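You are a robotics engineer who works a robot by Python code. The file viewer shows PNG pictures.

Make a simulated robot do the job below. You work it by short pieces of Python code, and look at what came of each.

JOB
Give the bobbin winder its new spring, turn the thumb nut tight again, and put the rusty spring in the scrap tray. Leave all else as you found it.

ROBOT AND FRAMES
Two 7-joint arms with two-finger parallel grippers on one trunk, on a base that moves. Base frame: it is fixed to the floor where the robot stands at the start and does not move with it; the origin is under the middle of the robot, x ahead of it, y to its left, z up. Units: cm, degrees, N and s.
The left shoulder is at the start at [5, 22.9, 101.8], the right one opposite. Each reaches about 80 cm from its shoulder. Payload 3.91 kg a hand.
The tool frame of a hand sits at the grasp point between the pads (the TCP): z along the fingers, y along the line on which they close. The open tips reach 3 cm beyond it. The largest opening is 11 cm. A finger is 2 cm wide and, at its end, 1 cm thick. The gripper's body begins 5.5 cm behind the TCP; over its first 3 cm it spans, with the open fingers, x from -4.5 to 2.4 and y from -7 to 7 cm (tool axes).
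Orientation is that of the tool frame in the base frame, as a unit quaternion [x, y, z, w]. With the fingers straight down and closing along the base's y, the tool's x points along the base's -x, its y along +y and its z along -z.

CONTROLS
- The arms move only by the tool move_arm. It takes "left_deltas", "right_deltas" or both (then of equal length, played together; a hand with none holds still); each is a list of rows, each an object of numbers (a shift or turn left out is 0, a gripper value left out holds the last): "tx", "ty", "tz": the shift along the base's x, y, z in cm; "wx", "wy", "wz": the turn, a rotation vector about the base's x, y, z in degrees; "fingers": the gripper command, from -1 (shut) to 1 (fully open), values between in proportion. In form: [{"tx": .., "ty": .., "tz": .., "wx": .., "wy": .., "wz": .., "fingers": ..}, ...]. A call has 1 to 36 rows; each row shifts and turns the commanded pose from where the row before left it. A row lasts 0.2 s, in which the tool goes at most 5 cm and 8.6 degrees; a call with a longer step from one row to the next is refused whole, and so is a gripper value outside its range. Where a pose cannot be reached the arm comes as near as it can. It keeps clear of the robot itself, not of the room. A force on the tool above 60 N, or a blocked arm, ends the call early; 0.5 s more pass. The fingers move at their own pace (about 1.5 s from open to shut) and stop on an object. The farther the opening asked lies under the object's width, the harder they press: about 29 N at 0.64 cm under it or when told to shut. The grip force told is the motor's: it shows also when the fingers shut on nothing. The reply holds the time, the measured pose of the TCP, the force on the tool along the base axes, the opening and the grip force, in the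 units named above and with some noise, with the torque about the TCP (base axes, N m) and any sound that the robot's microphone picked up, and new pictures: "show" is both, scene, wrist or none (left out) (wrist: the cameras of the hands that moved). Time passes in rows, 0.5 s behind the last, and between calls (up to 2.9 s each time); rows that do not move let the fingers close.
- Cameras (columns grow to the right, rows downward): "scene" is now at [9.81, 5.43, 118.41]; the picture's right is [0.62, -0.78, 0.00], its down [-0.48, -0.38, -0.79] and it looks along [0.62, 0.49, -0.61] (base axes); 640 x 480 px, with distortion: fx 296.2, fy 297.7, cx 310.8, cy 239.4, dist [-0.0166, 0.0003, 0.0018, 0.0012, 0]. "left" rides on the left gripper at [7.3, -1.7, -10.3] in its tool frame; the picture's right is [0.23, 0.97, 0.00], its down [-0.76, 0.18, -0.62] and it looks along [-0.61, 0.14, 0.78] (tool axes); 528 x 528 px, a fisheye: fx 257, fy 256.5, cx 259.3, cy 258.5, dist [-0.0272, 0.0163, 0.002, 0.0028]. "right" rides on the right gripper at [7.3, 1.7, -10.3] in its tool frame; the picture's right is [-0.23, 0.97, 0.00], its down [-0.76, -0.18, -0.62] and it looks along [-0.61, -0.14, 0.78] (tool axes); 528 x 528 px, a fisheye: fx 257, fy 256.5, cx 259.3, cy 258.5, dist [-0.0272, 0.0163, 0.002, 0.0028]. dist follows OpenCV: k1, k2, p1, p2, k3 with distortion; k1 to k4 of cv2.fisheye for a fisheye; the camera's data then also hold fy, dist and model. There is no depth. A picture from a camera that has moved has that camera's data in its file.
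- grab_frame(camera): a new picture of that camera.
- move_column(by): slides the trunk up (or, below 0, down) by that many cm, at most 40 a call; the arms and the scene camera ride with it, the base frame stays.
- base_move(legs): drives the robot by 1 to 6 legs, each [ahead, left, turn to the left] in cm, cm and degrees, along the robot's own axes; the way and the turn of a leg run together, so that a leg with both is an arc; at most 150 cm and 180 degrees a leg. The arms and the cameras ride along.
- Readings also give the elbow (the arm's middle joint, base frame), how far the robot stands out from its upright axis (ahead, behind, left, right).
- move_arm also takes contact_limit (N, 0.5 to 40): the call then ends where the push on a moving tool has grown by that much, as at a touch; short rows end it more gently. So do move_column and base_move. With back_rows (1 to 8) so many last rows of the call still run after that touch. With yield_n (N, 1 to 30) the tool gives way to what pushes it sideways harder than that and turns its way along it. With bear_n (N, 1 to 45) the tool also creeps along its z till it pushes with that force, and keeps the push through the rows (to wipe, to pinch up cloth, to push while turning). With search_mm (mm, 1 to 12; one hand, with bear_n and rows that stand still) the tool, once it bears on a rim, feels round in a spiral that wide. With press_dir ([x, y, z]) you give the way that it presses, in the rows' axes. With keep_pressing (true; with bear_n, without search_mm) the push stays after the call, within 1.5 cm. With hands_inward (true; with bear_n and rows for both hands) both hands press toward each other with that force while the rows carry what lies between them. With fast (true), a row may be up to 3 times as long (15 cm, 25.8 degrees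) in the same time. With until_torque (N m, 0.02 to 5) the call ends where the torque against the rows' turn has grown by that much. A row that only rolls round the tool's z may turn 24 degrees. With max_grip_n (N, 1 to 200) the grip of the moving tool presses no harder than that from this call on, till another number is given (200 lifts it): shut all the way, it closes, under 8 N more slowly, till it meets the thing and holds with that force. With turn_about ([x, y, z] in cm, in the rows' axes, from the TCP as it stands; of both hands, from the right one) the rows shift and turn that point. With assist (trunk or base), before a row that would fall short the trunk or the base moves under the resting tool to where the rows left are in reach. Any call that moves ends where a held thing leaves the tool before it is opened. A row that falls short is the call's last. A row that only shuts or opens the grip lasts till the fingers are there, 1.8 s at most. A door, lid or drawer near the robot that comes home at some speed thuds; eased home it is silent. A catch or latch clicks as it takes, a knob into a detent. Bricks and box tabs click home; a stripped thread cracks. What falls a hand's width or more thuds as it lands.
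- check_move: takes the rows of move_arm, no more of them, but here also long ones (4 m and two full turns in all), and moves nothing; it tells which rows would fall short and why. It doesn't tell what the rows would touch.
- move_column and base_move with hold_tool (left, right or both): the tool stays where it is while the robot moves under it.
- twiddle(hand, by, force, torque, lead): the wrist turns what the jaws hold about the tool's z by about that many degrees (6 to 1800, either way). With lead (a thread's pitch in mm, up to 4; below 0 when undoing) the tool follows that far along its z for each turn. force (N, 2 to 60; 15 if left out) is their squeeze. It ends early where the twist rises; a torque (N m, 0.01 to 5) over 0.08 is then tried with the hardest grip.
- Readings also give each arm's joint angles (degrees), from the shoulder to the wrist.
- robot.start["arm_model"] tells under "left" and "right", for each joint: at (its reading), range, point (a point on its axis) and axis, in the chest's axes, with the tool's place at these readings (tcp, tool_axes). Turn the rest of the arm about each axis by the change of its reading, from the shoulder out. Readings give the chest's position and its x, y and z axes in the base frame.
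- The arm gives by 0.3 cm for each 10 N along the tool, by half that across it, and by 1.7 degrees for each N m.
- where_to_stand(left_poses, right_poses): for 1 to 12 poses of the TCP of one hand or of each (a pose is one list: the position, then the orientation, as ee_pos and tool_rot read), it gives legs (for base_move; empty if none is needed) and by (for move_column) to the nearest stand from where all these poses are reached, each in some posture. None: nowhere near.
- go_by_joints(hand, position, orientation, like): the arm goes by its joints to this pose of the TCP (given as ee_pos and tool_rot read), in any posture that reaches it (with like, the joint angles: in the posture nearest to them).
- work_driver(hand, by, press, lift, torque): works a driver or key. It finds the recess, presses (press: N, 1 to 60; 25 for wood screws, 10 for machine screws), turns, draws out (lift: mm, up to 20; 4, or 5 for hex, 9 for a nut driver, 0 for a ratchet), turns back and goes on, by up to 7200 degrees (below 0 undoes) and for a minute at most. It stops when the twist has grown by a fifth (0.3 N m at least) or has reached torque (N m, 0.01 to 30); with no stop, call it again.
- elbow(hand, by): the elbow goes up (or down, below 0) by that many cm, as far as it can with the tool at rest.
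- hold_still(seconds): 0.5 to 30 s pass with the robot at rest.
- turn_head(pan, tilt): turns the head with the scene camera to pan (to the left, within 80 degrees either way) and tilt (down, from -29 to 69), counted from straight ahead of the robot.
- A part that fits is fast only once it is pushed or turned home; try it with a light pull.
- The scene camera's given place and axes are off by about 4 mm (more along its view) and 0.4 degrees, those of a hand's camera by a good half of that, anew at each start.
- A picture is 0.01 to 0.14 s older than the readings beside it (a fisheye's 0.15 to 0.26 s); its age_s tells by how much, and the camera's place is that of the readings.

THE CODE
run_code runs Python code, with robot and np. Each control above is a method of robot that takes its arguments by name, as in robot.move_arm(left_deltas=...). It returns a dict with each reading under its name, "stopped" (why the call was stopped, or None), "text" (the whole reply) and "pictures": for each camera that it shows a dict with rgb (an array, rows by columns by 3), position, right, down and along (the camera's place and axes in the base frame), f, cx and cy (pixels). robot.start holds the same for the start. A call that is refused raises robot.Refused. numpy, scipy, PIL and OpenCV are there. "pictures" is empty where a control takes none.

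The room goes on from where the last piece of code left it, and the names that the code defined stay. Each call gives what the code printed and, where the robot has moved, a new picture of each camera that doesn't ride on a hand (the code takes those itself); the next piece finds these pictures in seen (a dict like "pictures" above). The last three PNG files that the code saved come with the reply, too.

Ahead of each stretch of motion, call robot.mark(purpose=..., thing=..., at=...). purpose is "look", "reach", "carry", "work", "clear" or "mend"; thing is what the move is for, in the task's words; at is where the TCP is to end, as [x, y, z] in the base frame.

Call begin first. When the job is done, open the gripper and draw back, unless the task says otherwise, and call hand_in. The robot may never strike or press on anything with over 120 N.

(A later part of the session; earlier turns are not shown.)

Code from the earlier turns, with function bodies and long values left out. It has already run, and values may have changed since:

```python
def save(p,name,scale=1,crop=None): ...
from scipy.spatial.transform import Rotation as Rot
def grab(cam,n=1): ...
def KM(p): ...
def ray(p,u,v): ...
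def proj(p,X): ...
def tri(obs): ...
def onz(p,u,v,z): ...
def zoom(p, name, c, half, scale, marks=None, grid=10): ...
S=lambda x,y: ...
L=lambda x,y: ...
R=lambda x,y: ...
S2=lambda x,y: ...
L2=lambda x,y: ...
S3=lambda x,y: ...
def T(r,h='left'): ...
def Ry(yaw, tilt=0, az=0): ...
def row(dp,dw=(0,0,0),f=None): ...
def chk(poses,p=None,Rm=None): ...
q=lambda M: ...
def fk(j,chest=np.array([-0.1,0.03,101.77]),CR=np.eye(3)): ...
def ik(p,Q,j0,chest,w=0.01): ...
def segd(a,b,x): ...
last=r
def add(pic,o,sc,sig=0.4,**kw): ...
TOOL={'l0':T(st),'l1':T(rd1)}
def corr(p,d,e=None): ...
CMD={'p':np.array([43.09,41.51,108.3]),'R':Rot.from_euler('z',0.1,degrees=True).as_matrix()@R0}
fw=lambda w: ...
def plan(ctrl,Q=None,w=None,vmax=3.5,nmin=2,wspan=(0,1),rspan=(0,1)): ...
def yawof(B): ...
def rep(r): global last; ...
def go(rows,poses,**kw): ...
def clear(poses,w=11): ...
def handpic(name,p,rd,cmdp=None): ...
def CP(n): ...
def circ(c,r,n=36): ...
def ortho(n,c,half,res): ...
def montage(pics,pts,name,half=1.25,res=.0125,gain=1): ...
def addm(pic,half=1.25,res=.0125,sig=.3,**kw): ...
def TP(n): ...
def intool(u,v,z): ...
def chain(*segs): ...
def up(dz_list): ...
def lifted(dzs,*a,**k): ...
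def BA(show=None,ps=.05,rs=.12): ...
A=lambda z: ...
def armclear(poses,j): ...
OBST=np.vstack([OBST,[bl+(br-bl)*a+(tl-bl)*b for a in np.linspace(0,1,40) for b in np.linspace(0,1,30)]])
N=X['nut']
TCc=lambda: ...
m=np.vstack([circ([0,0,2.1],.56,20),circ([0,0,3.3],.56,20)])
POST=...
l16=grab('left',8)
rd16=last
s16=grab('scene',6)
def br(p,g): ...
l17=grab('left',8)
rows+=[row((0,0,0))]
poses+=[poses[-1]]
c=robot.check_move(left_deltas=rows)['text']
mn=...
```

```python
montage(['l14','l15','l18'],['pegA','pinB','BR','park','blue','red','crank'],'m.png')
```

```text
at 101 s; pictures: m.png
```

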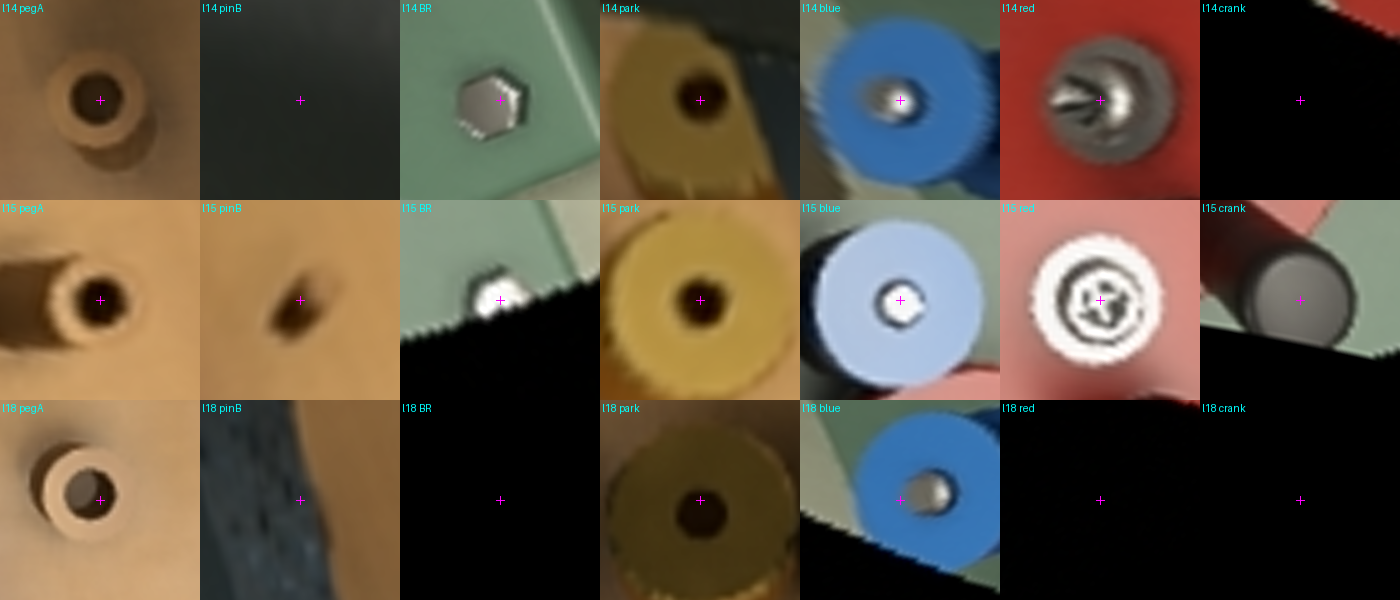

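```python
go([row((0,0,0),f=-1)],[(CMD['p'],CMD['R'])],max_grip_n=15)
l19=grab('left',8);rd19=last;handpic('l19',l19,rd19)
zoom(l19,'l2.png',(259,218),(40,36),12,marks=proj(TCc(),mn))
if abs(last['left_gripper_width']-2.42)<.2:
    rows,poses=lifted([.5,1.0],[[56.8,38.8,94],[42.41,36.72,96],[42.41,36.73,90.45]],Ry(80),vmax=3.2)
    rows+=[row((0,0,0))]*2;poses+=[poses[-1]]*2
    c=robot.check_move(left_deltas=rows)['text'];print(len(rows),clear(poses,3),c)
    if c.startswith('every') and clear(poses,3).min()>1.5:
        robot.mark(purpose='carry',thing='thumb nut',at=[42.43,36.73,89.1])
        go(rows,poses)
        l20=grab('left',8);rd20=last;handpic('l20',l20,rd20)
        zoom(l20,'l.png',(259,206),(40,42),12,marks=np.vstack([proj(TCc(),mn),proj(CP('l20'),POST())]))
        montage(['l19','l15','l20'],['pegA','pinB','crank','blue','red'],'m.png')
```

```text
t 102.0 stop None | pos [57.09 38.84 83.92] cmd [57.03 38.81 83.92] fk [57.08 38.85 83.79] yaw 79.9 lean [-0.09 -0.07] F [0.4, 0.3, -0.3] Tq [0.05, 0.0, 0.01] w 2.42 grip 13.4 j [-46.0, 130.0, 25.6, 91.1, 119.1, -64.9, 98.8] elbow [30.55, 46.21, 115.2] chest [9.56, 0.02, 101.73] [-23.8, 26.5]
   left_mean force : [0.05, -0.01, -0.29]
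   right_mean force : [-0.22, 0.19, 0.05]
   left joints allow a turn about the tool's z of : [270.0, -80.0]
l19 tool [57.1  38.85 83.87] read [57.09 38.84 83.92] cam [57.18 38.85 83.85] fk [57.08 38.85 83.86] yaw 79.99 lean [-0.12 -0.01] [-0.2  -0.01]
l2.png origin 219 182 scale 12
13 [6.1 6.5 7.  8.7 8.5 6.4 3.9 2.1 2.7 3.  3.  3.  3. ] every row is in reach
t 104.7 stop None | pos [42.44 36.75 90.34] cmd [42.41 36.73 90.45] fk [42.47 36.78 90.37] yaw 79.9 lean [-0.24  0.1 ] F [0.4, -0.8, -0.7] Tq [-0.01, 0.03, -0.02] w 2.41 grip 13.4 j [-2.4, 108.3, 8.2, 123.9, 108.4, -84.6, 114.7] elbow [17.14, 52.3, 111.89] chest [9.56, 0.02, 101.74] [-23.8, 26.5]
   left_mean force : [-0.04, 0.21, -0.38]
   right_mean force : [-0.72, -0.01, 0.04]
   left joints allow a turn about the tool's z of : [290.0, -80.0]
l20 tool [42.49 36.78 90.42] read [42.44 36.75 90.34] cam [42.62 36.78 90.45] fk [42.47 36.78 90.43] yaw 79.98 lean [-0.19  0.06] [-0.18  0.03]
l.png origin 219 164 scale 12
at 105 s; pictures: scene, l2.png, l.png, m.png
```

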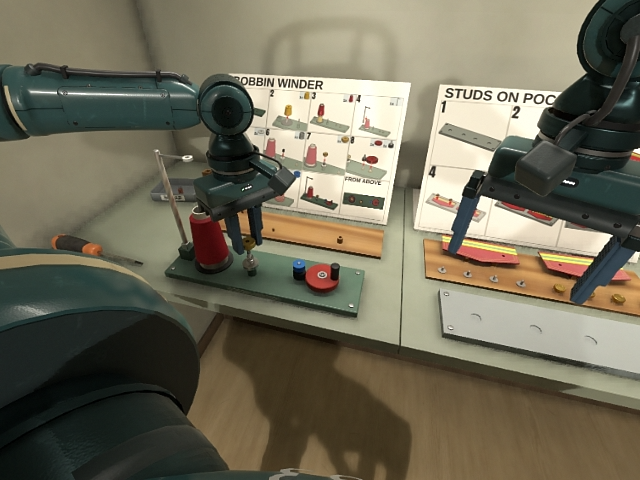

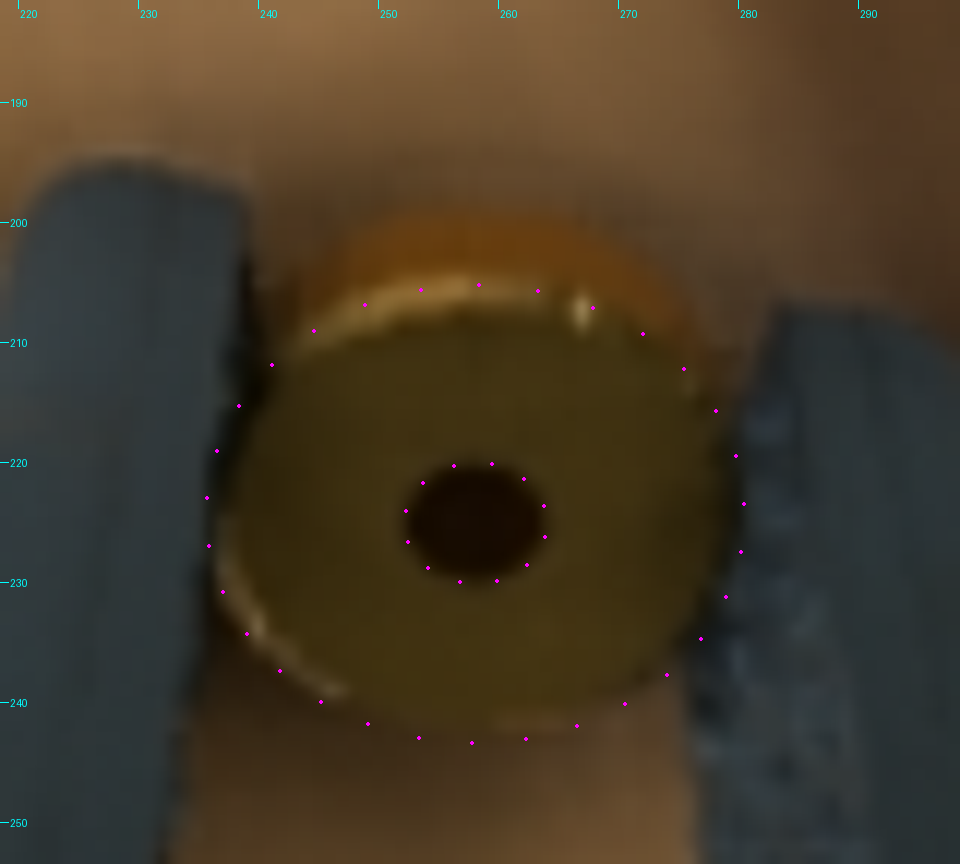

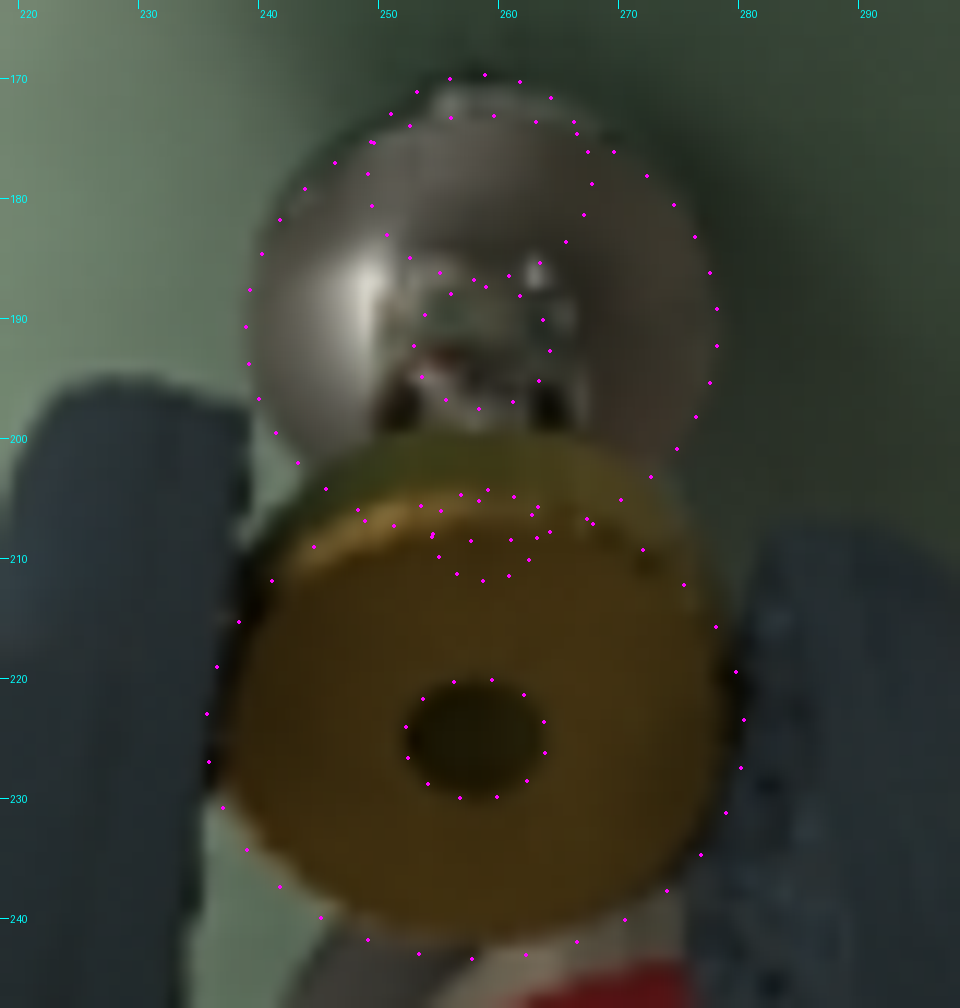

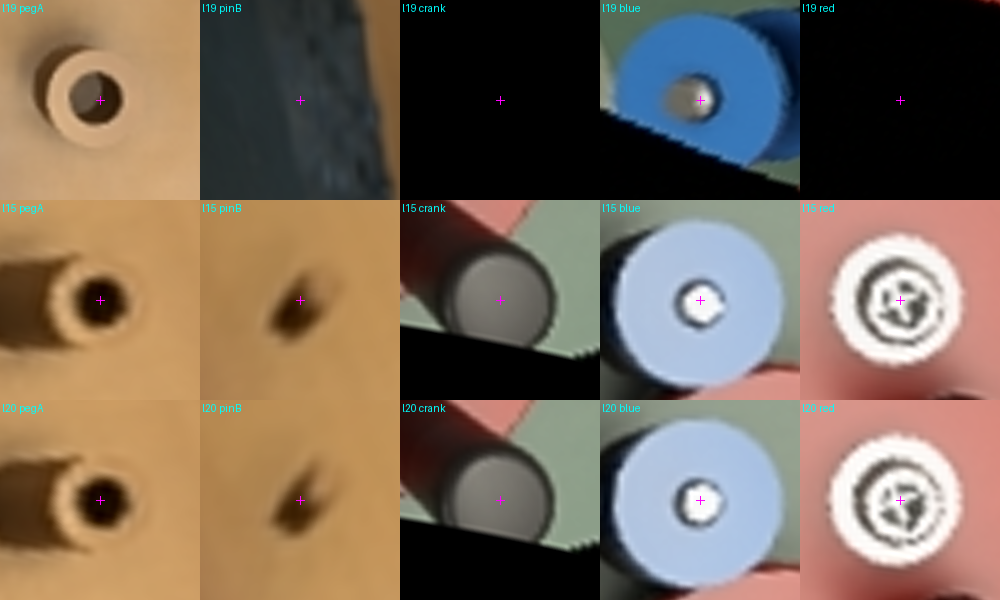

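```python
rows,poses=up([-.25,-.2]+[-.1]*14)
rows[0]['tx']=-.02;rows[0]['ty']=-.06;poses=[(p+[-.02,-.06,0],Q) for p,Q in poses]
r=go(rows,poses,contact_limit=3)
l21=grab('left',8);rd21=last;handpic('l21',l21,rd21);s21=grab('scene',6)
zoom(br(l21,1.3),'l.png',(259,206),(40,42),12,marks=np.vstack([proj(TCc(),mn),proj(CP('l21'),POST())]))
zoom(s21,'s.png',(248,255),(25,25),16)
```

```text
t 107.8 stop stopped in row 13 (left hand): the force on the tool changed by as much as was asked; the commanded pose now lies on the row's line, as far along as the tool got | pos [42.53 36.74 89.17] cmd [42.39 36.67 88.6 ] fk [42.42 36.78 89.07] yaw 79.9 lean [-0.16  0.01] F [-0.1, -0.4, -0.1] Tq [0.02, 0.03, -0.03] w 2.41 grip 13.1 j [-3.1, 107.4, 6.9, 124.7, 106.4, -83.2, 115.3] elbow [16.87, 52.21, 111.13] chest [9.56, 0.02, 101.73] [-23.8, 26.5]
   left joints allow a turn about the tool's z of : [290.0, -80.0]
   stopped in row 13 (left hand) : the force on the tool changed by as much as was asked; the commanded pose now lies on the row's line, as far along as the tool got
l21 tool [42.46 36.76 89.14] read [42.53 36.74 89.17] cam [42.53 36.72 89.1 ] fk [42.42 36.78 89.14] yaw 80.03 lean [-0.13  0.  ] [-0.07  0.05]
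l.png origin 219 164 scale 12
s.png origin 223 230 scale 16
at 108 s; pictures: scene, l.png, s.png
```

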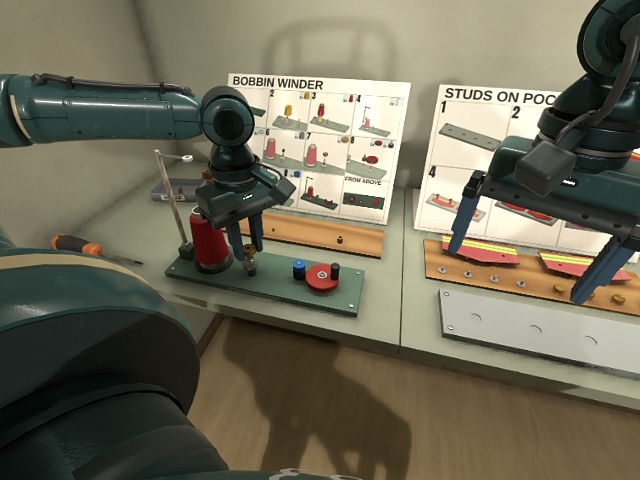

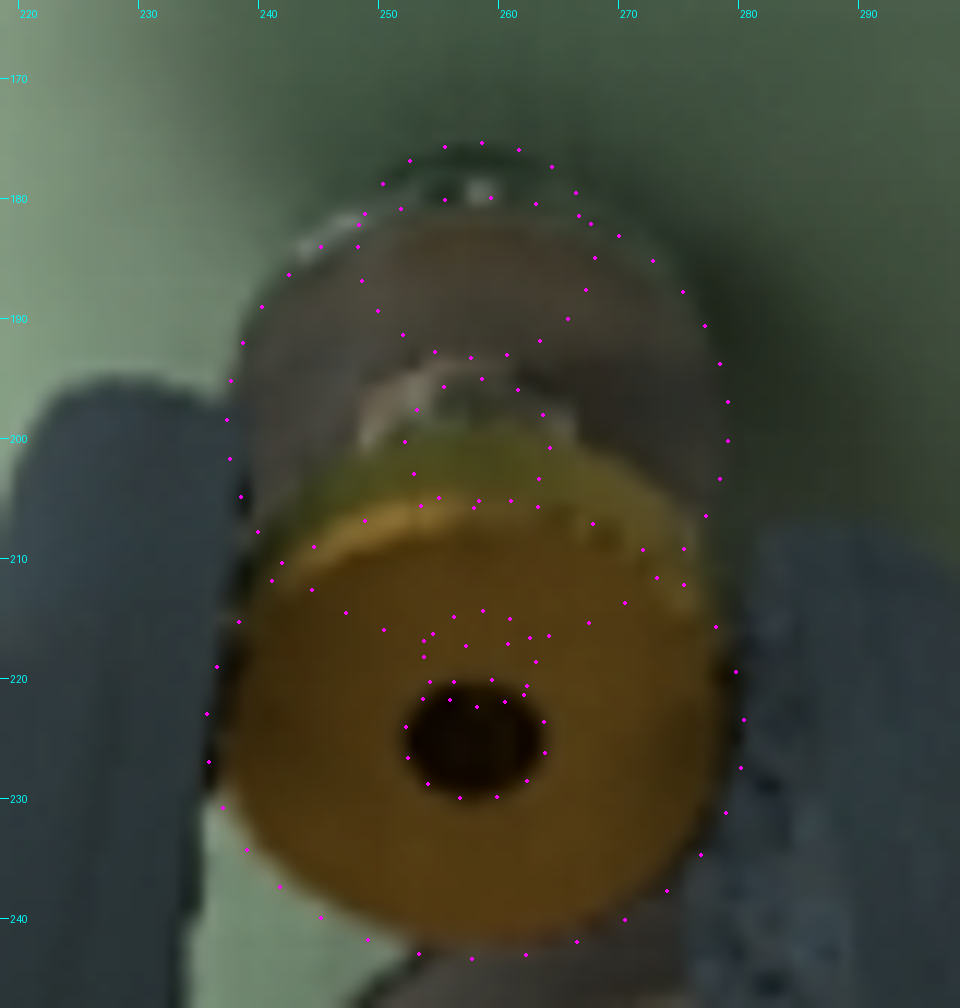

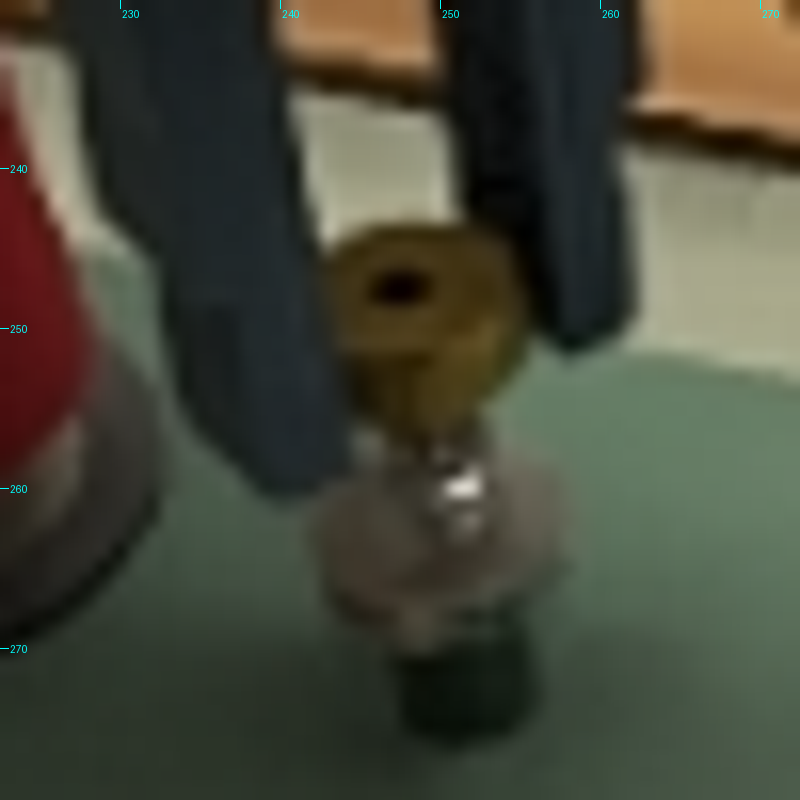

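```python
CMD['p']=np.array([42.39,36.67,89.15])
print(clear([(np.array([42.43,36.74,88.6]),Ry(y)) for y in (137,90,45,20,0,-20,-43)],3.4))
robot.mark(purpose='work',thing='thumb nut',at=[42.43,36.74,88.6])
rows=[row((0,0,0),(0,0,8.2))]*7
r=go(rows,[(CMD['p'],Ry(137.4))])
if r['stopped'] is None and yawof(T(r)[1])>133 and np.linalg.norm(r['left_contact_force'])<8:
    r=robot.twiddle(hand='left',by=1800,force=15,torque=0.3,lead=1.0); rep(r)
l22=grab('left',8);rd22=last;handpic('l22',l22,rd22);s22=grab('scene',6)
zoom(br(l22,1.2),'l.png',(259,206),(40,42),12,marks=np.vstack([proj(CP('l22'),circ(N,.33,12)),proj(CP('l22'),POST())]))
zoom(s22,'s.png',(248,255),(25,25),16)
```

```text
[2.  2.7 1.7 1.9 1.8 2.  2.5]
t 109.6 stop None | pos [42.52 36.57 89.1 ] cmd [42.39 36.67 89.15] fk [42.46 36.69 89.06] yaw 137.4 lean [-0.19 -0.17] F [-0.1, -0.5, -2.3] Tq [0.02, 0.0, -0.11] w 2.46 grip 13.7 j [-1.9, 113.9, 2.1, 124.6, 110.3, -76.7, 170.5] elbow [16.77, 51.19, 114.51] chest [9.57, 0.03, 101.73] [-23.8, 26.5]
   left joints allow a turn about the tool's z of : [340.0, -20.0]
t 125.9 stop the twist at the wrist rose to the torque asked for | pos [41.69 35.94 88.59] cmd [42.39 36.67 89.15] fk [41.64 35.95 88.54] yaw -111.6 lean [13.7 -1.6] F [-4.2, -0.4, -0.7] Tq [-0.05, -0.42, 0.27] w 5.84 grip 0.1 j [-2.6, 72.7, 24.1, 135.3, 84.2, -105.6, -73.2] elbow [16.07, 52.61, 93.34] chest [9.53, 0.02, 101.74] [-23.8, 26.5]
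   left_mean force : [-3.38, 0.02, -1.07]
   right_mean force : [-0.08, 0.28, 0.15]
   fingers rolled : 227.0
   strokes : 3
l22 tool [41.66 35.94 88.58] read [41.69 35.94 88.59] cam [41.7  35.9  88.48] fk [41.64 35.95 88.6 ] yaw -111.53 lean [13.64 -1.55] [13.64 -1.54]
l.png origin 219 164 scale 12
s.png origin 223 230 scale 16
at 126 s; pictures: scene, l.png, s.png
```

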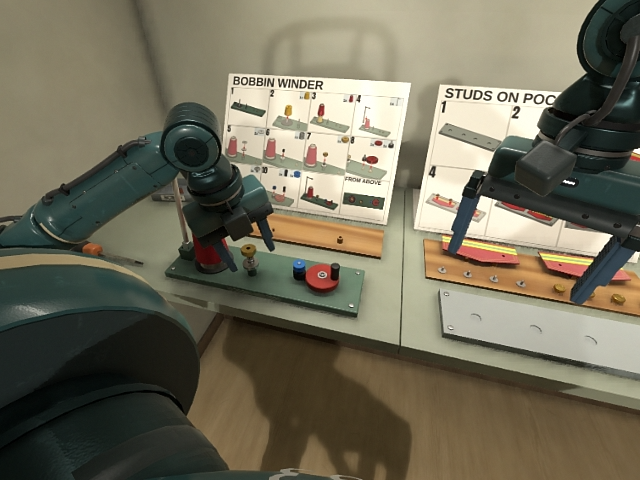

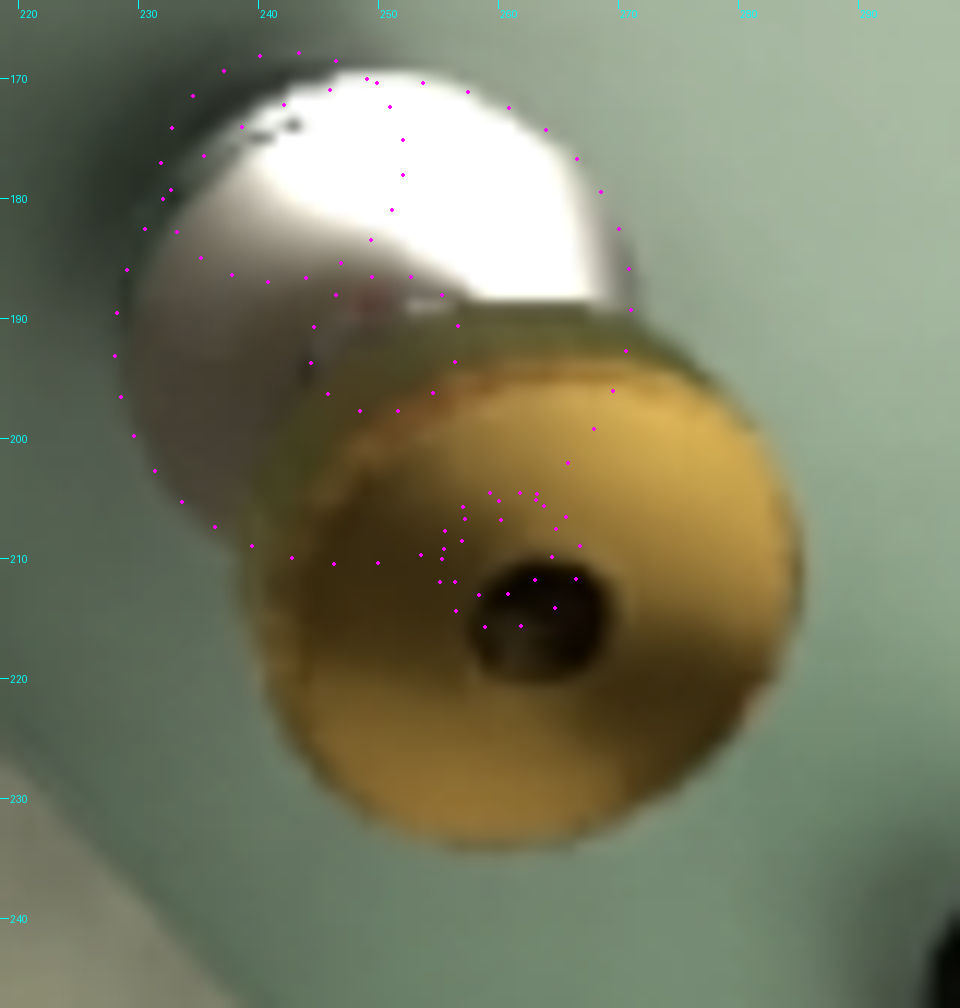

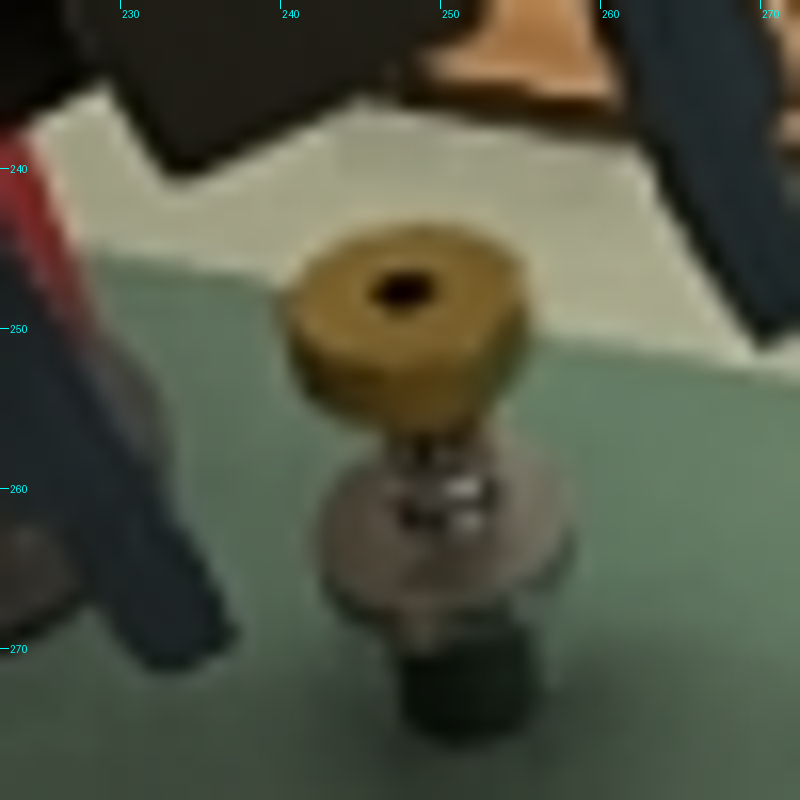

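```python
print(last['text'])
r22=grab('right',6)
save(l22,'l.png',2);save(r22,'r.png',2)
zoom(s22,'s.png',(200,195),(100,100),6,marks=proj(CP('s1'),OBST[:26]),grid=20)
```

```text
t: 125.9
left_ee_pos: [41.69, 35.94, 88.59]
left_tool_rot: [0.823, 0.555, 0.092, 0.079]
left_contact_force: [-4.2, -0.4, -0.7]
left_mean force: [-3.38, 0.02, -1.07]
left_torque: [-0.05, -0.42, 0.27]
left_gripper_width: 5.84
left_finger_force: 0.1
left_joint angles: [-2.6, 72.7, 24.1, 135.3, 84.2, -105.6, -73.2]
left_elbow: [16.07, 52.61, 93.34]
right_ee_pos: [50.99, 2.47, 98.96]
right_tool_rot: [0.001, 1.0, 0.0, 0.0]
right_contact_force: [0.3, 0.0, -0.4]
right_mean force: [-0.08, 0.28, 0.15]
right_torque: [0.03, 0.0, -0.01]
right_gripper_width: 11.02
right_finger_force: 0.0
right_joint angles: [97.5, 6.7, -69.1, 85.9, -83.7, 112.1, -98.2]
right_elbow: [44.89, -24.45, 106.66]
trunk travel left (down, up): [-23.8, 26.5]
robot x, y, heading: [9.28, -0.2, -0.0]
stands out: [46.0, 29.5, 59.8, 31.0]
chest position: [9.53, 0.02, 101.74]
chest axes: [[1.0, 0.0, 0.0004], [0.0, 1.0, -0.0001], [-0.0004, 0.0001, 1.0]]
head pan, tilt: [38.3, 37.5]
fingers rolled: 227.0
strokes: 3
stopped: the twist at the wrist rose to the torque asked for
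s.png origin 100 95 scale 6
at 126 s; pictures: l.png, r.png, s.png
```

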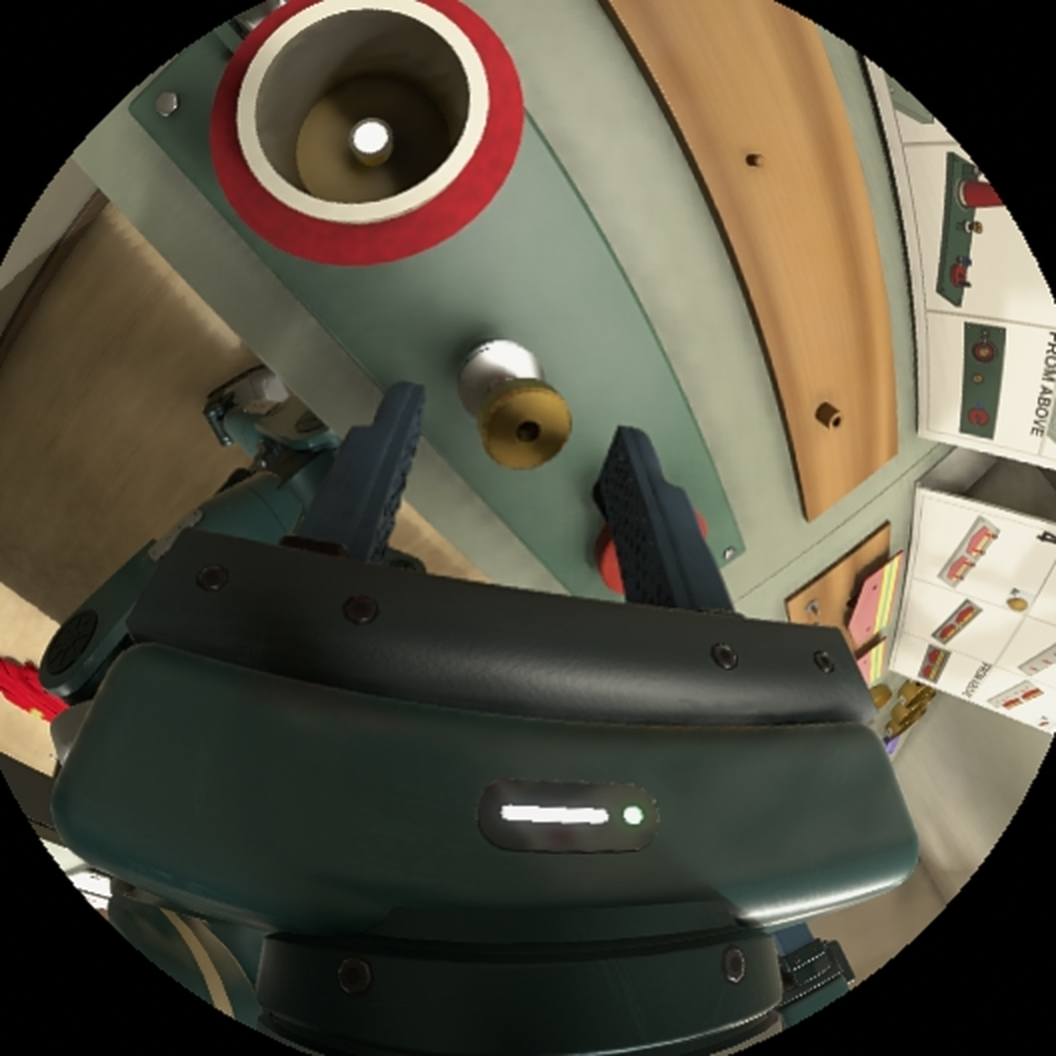

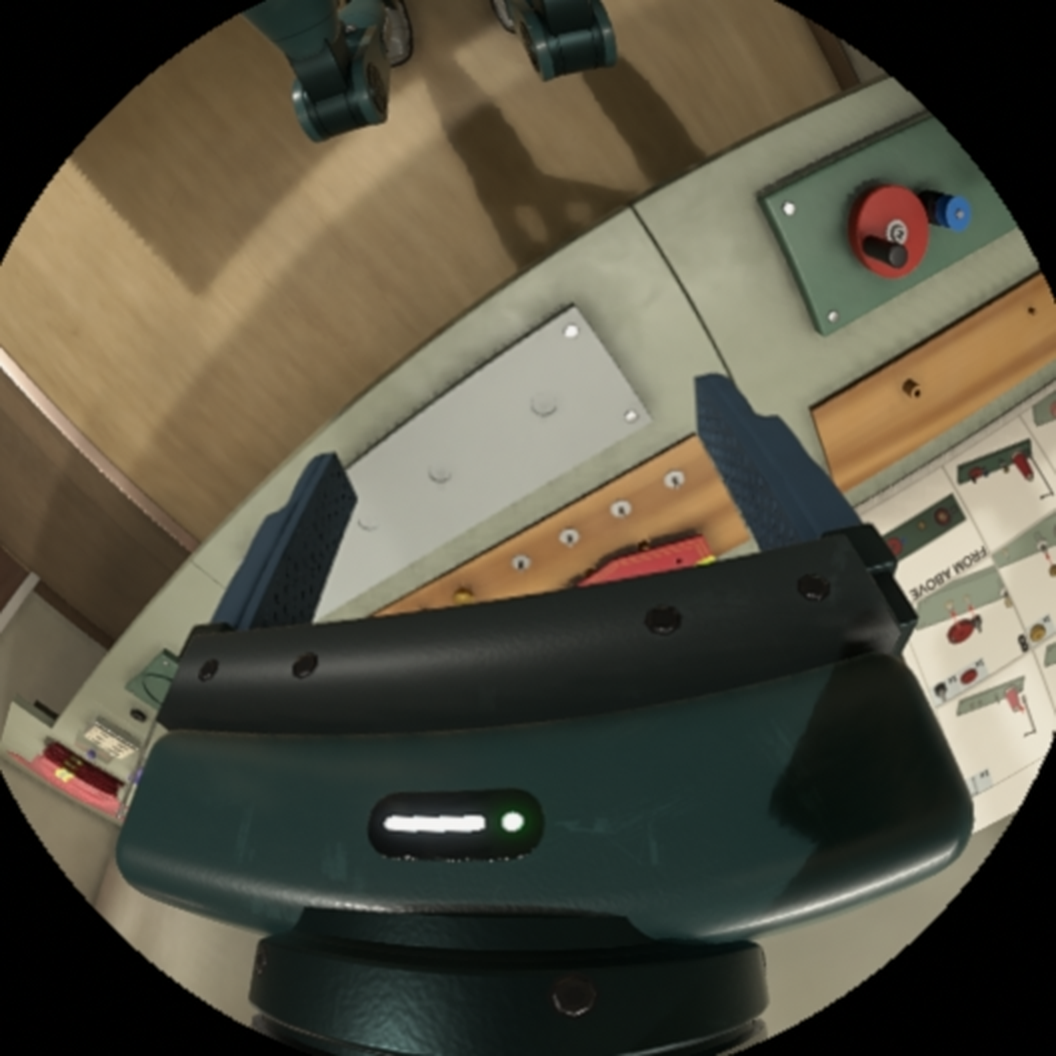

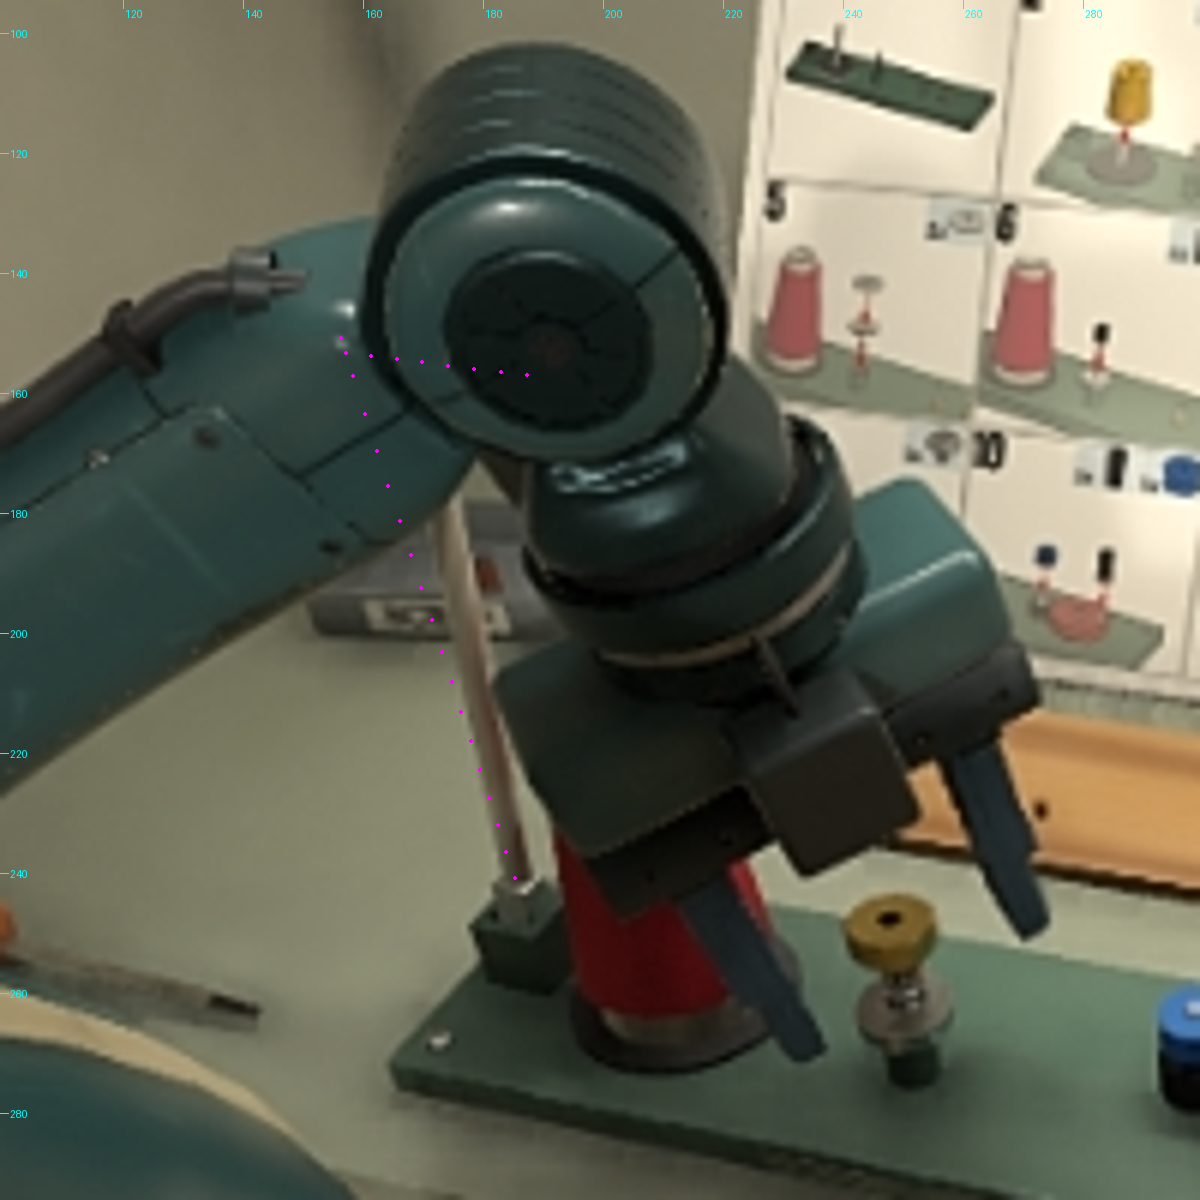

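```python
CMD['p'],CMD['R']=TOOL['l22'][0].copy(),TOOL['l22'][1].copy()
zt=CMD['R'][:,2]
Q=Rot.from_rotvec(-zt*32,degrees=True).as_matrix()@CMD['R']
rows,poses=plan([CMD['p']+[0,0,0.001]],Q)
c=robot.check_move(left_deltas=rows)['text'];print(len(rows),c)
if c.startswith('every'):
    robot.mark(purpose='mend',thing='thumb nut',at=[41.7,35.9,88.6])
    go(rows,poses,contact_limit=7)
    s23=grab('scene',6)
    zoom(s23,'s.png',(200,195),(100,100),5,marks=proj(CP('s1'),OBST[:26]),grid=20)
```

```text
6 every row is in reach
t 127.6 stop None | pos [41.56 35.92 88.56] cmd [41.66 35.94 88.58] fk [41.66 35.96 88.54] yaw -80.6 lean [12.99 -1.71] F [0.7, 0.3, -0.9] Tq [0.02, -0.01, 0.02] w 5.84 grip 0.0 j [-5.2, 75.1, 25.4, 134.8, 85.7, -103.4, -41.4] elbow [15.7, 53.05, 94.51] chest [9.56, 0.03, 101.75] [-23.8, 26.5]
   left joints allow a turn about the tool's z of : [130.0, -210.0]
s.png origin 100 95 scale 5
at 128 s; pictures: scene, s.png
```

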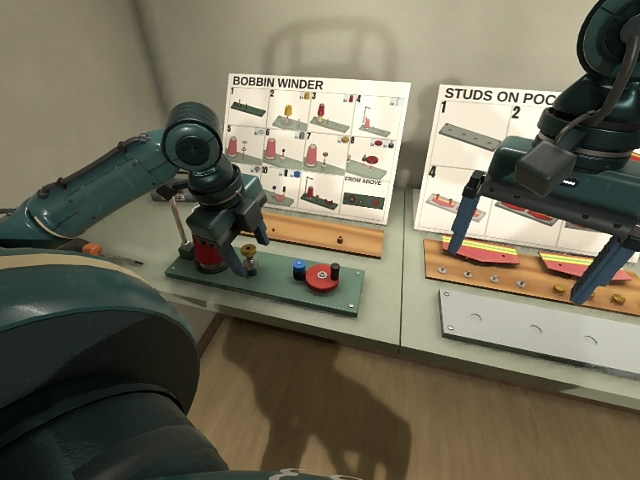

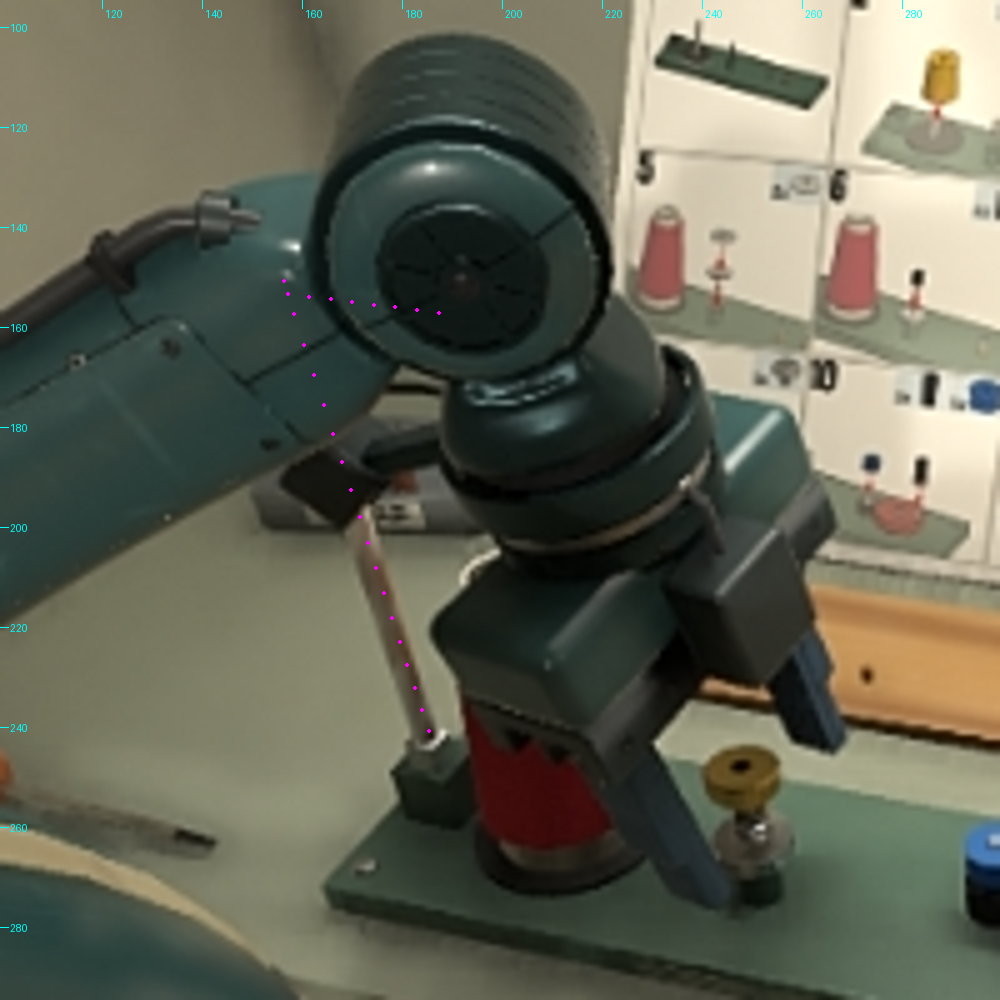

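```python
r=robot.elbow(hand='left',by=22); rep(r)
s24=grab('scene',6);l24=grab('left',6);rd24=last;handpic('l24',l24,rd24)
zoom(s24,'s.png',(200,195),(100,100),5,marks=proj(CP('s1'),OBST[:26]),grid=20)
montage(['l22','l24'],[list(A(z).round(2)) for z in (86.9,87.0,87.1,87.2)]+['pegA','FL'],'m.png')
```

```text
t 129.4 stop None | pos [41.57 35.92 88.57] cmd [41.66 35.94 88.58] fk [41.68 35.96 88.56] yaw -80.8 lean [12.99 -1.73] F [-0.4, -0.7, -0.3] Tq [0.01, -0.01, -0.01] w 5.84 grip 0.0 j [-50.7, 83.9, 65.2, 134.8, 90.2, -91.7, -40.9] elbow [13.86, 54.02, 100.38] chest [9.48, -0.08, 101.71] [-23.8, 26.5]
   left hand out of reach, approached as far as the arm can : row 1
l24 tool [41.68 35.93 88.62] read [41.57 35.92 88.57] cam [41.75 35.81 88.57] fk [41.68 35.96 88.65] yaw -80.77 lean [13.05 -1.7 ] [13.07 -1.63]
s.png origin 100 95 scale 5
at 129 s; pictures: scene, s.png, m.png
```

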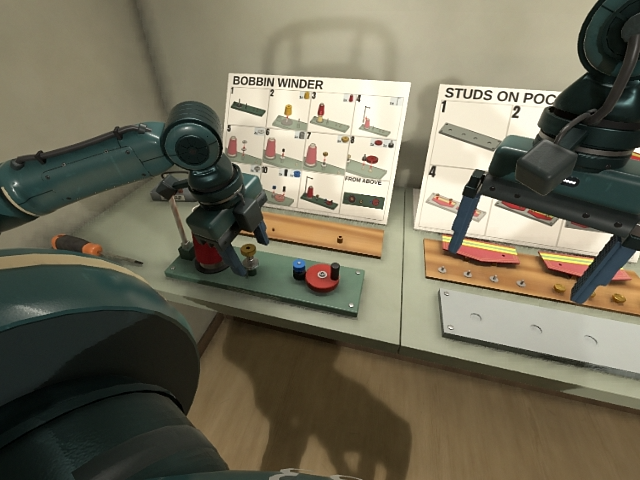

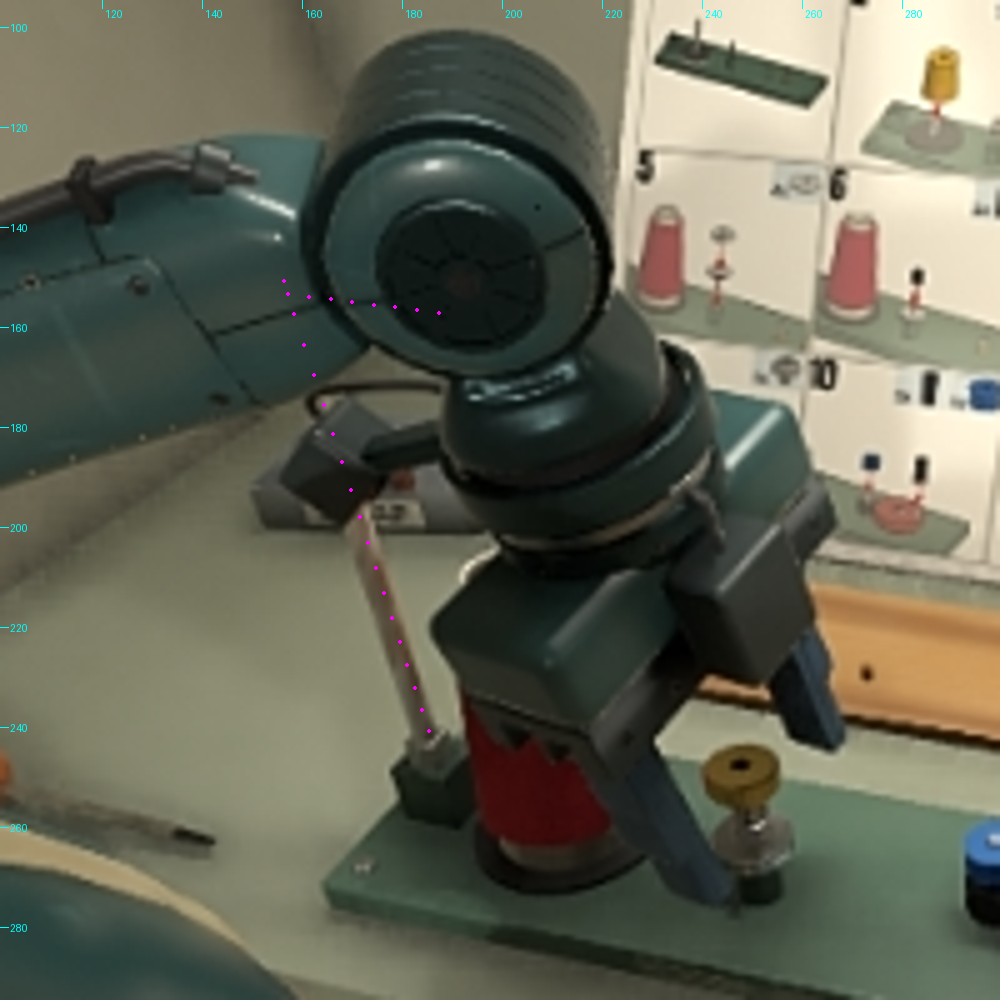

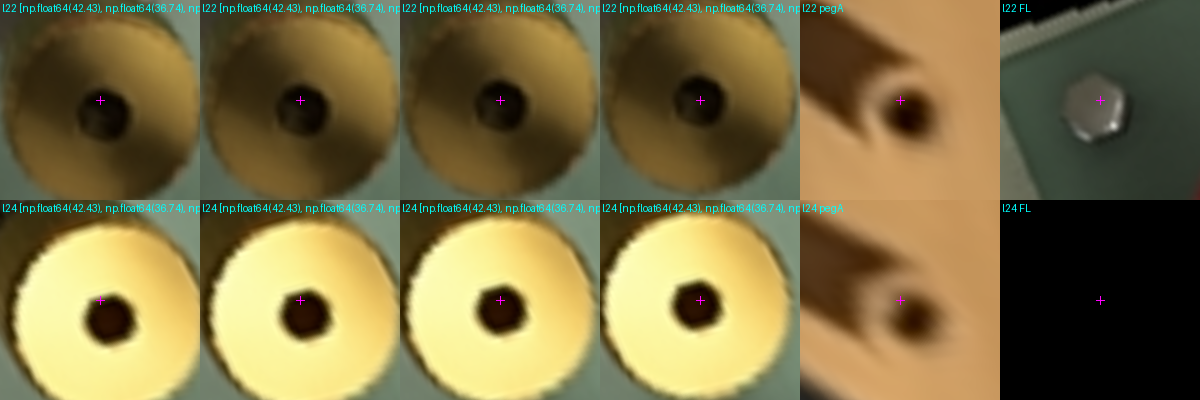

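```python
CMD['p'],CMD['R']=TOOL['l24'][0].copy(),TOOL['l24'][1].copy()
def roll(degs,dz=0,f=None):
    # degs > 0: anticlockwise from above
    p,Q=CMD['p'].copy(),CMD['R'];rows=[];poses=[]
    for d in degs:
        w=-Q[:,2]*d;Q=Rot.from_rotvec(w,degrees=True).as_matrix()@Q;rows.append(row((0,0,0),w,f));poses.append((p,Q))
    return rows,poses
keep=dict(CMD)
ra,pa=roll([12,22,22,14]);CMD['p'],CMD['R']=pa[-1]
rb,pb=plan([[42.43,36.74,88.95]],Ry(18),w=4.2,wspan=(.8,1));CMD.update(keep)
rows,poses=ra+rb,pa+pb
c=robot.check_move(left_deltas=rows)['text'];print(len(rows),clear(poses,5.8),c)
armclear(poses,last['left_joint angles'])
if c.startswith('every'):
    robot.mark(purpose='mend',thing='thumb nut',at=[42.43,36.74,88.95])
    go(rows,poses,contact_limit=4)
    s25=grab('scene',6);l25=grab('left',6);rd25=last;handpic('l25',l25,rd25)
    zoom(s25,'s.png',(200,195),(100,100),5,marks=proj(CP('s1'),OBST[:26]),grid=20)
    zoom(l25,'l.png',(259,206),(40,42),10,marks=proj(TCc(),mn))
```

```text
10 [2.7 2.6 1.7 1.6 1.7 1.9 1.7 1.7 1.6 1.6] every row is in reach
[41.68 35.93 88.62] [-51.  84.  65. 135.  90. -92. -29.] elb [ 14.  54. 100.] fore 9.8 hand 2.7 0.0
[41.68 35.93 88.62] [-51.  84.  65. 135.  90. -92.  -7.] elb [ 14.  54. 100.] fore 9.8 hand 2.6 0.0
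[41.68 35.93 88.62] [-51.  84.  65. 135.  90. -92.  15.] elb [ 14.  54. 100.] fore 9.8 hand 1.7 0.0
[41.68 35.93 88.62] [-51.  84.  65. 135.  90. -92.  29.] elb [ 14.  54. 100.] fore 9.8 hand 1.6 0.0
[41.74 36.   88.65] [-51.  85.  65. 134.  91. -92.  32.] elb [ 14.  54. 101.] fore 9.7 hand 1.7 0.0
[41.9  36.17 88.72] [-51.  87.  65. 132.  92. -94.  38.] elb [ 15.  54. 101.] fore 9.3 hand 1.9 0.0
[42.09 36.37 88.8 ] [-51.  90.  64. 130.  94. -95.  45.] elb [ 16.  54. 102.] fore 8.8 hand 2.0 0.0
[42.27 36.57 88.88] [-52.  92.  64. 127.  97. -97.  51.] elb [ 17.  54. 103.] fore 8.3 hand 2.1 0.0
[42.39 36.69 88.93] [-52.  93.  64. 125.  98. -98.  55.] elb [ 18.  54. 103.] fore 7.9 hand 2.2 0.0
[42.43 36.74 88.95] [-52.  94.  64. 125.  99. -98.  57.] elb [ 18.  54. 103.] fore 7.8 hand 2.2 0.0
t 131.8 stop None | pos [42.41 36.92 89.05] cmd [42.43 36.74 88.95] fk [42.44 36.84 88.92] yaw 17.9 lean [ 0.15 -0.21] F [0.1, -0.3, -0.4] Tq [-0.01, -0.01, -0.04] w 4.37 grip 0.0 j [-46.6, 93.7, 58.1, 124.7, 98.8, -97.7, 56.2] elbow [17.7, 53.56, 103.45] chest [9.48, -0.08, 101.72] [-23.8, 26.5]
   left joints allow a turn about the tool's z of : [220.0, -110.0]
l25 tool [42.43 36.84 88.98] read [42.41 36.92 89.05] cam [42.45 36.78 88.83] fk [42.44 36.84 89.  ] yaw 17.96 lean [ 0.13 -0.23] [ 0.1  -0.24]
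s.png origin 100 95 scale 5
l.png origin 219 164 scale 10
at 132 s; pictures: scene, s.png, l.png
```

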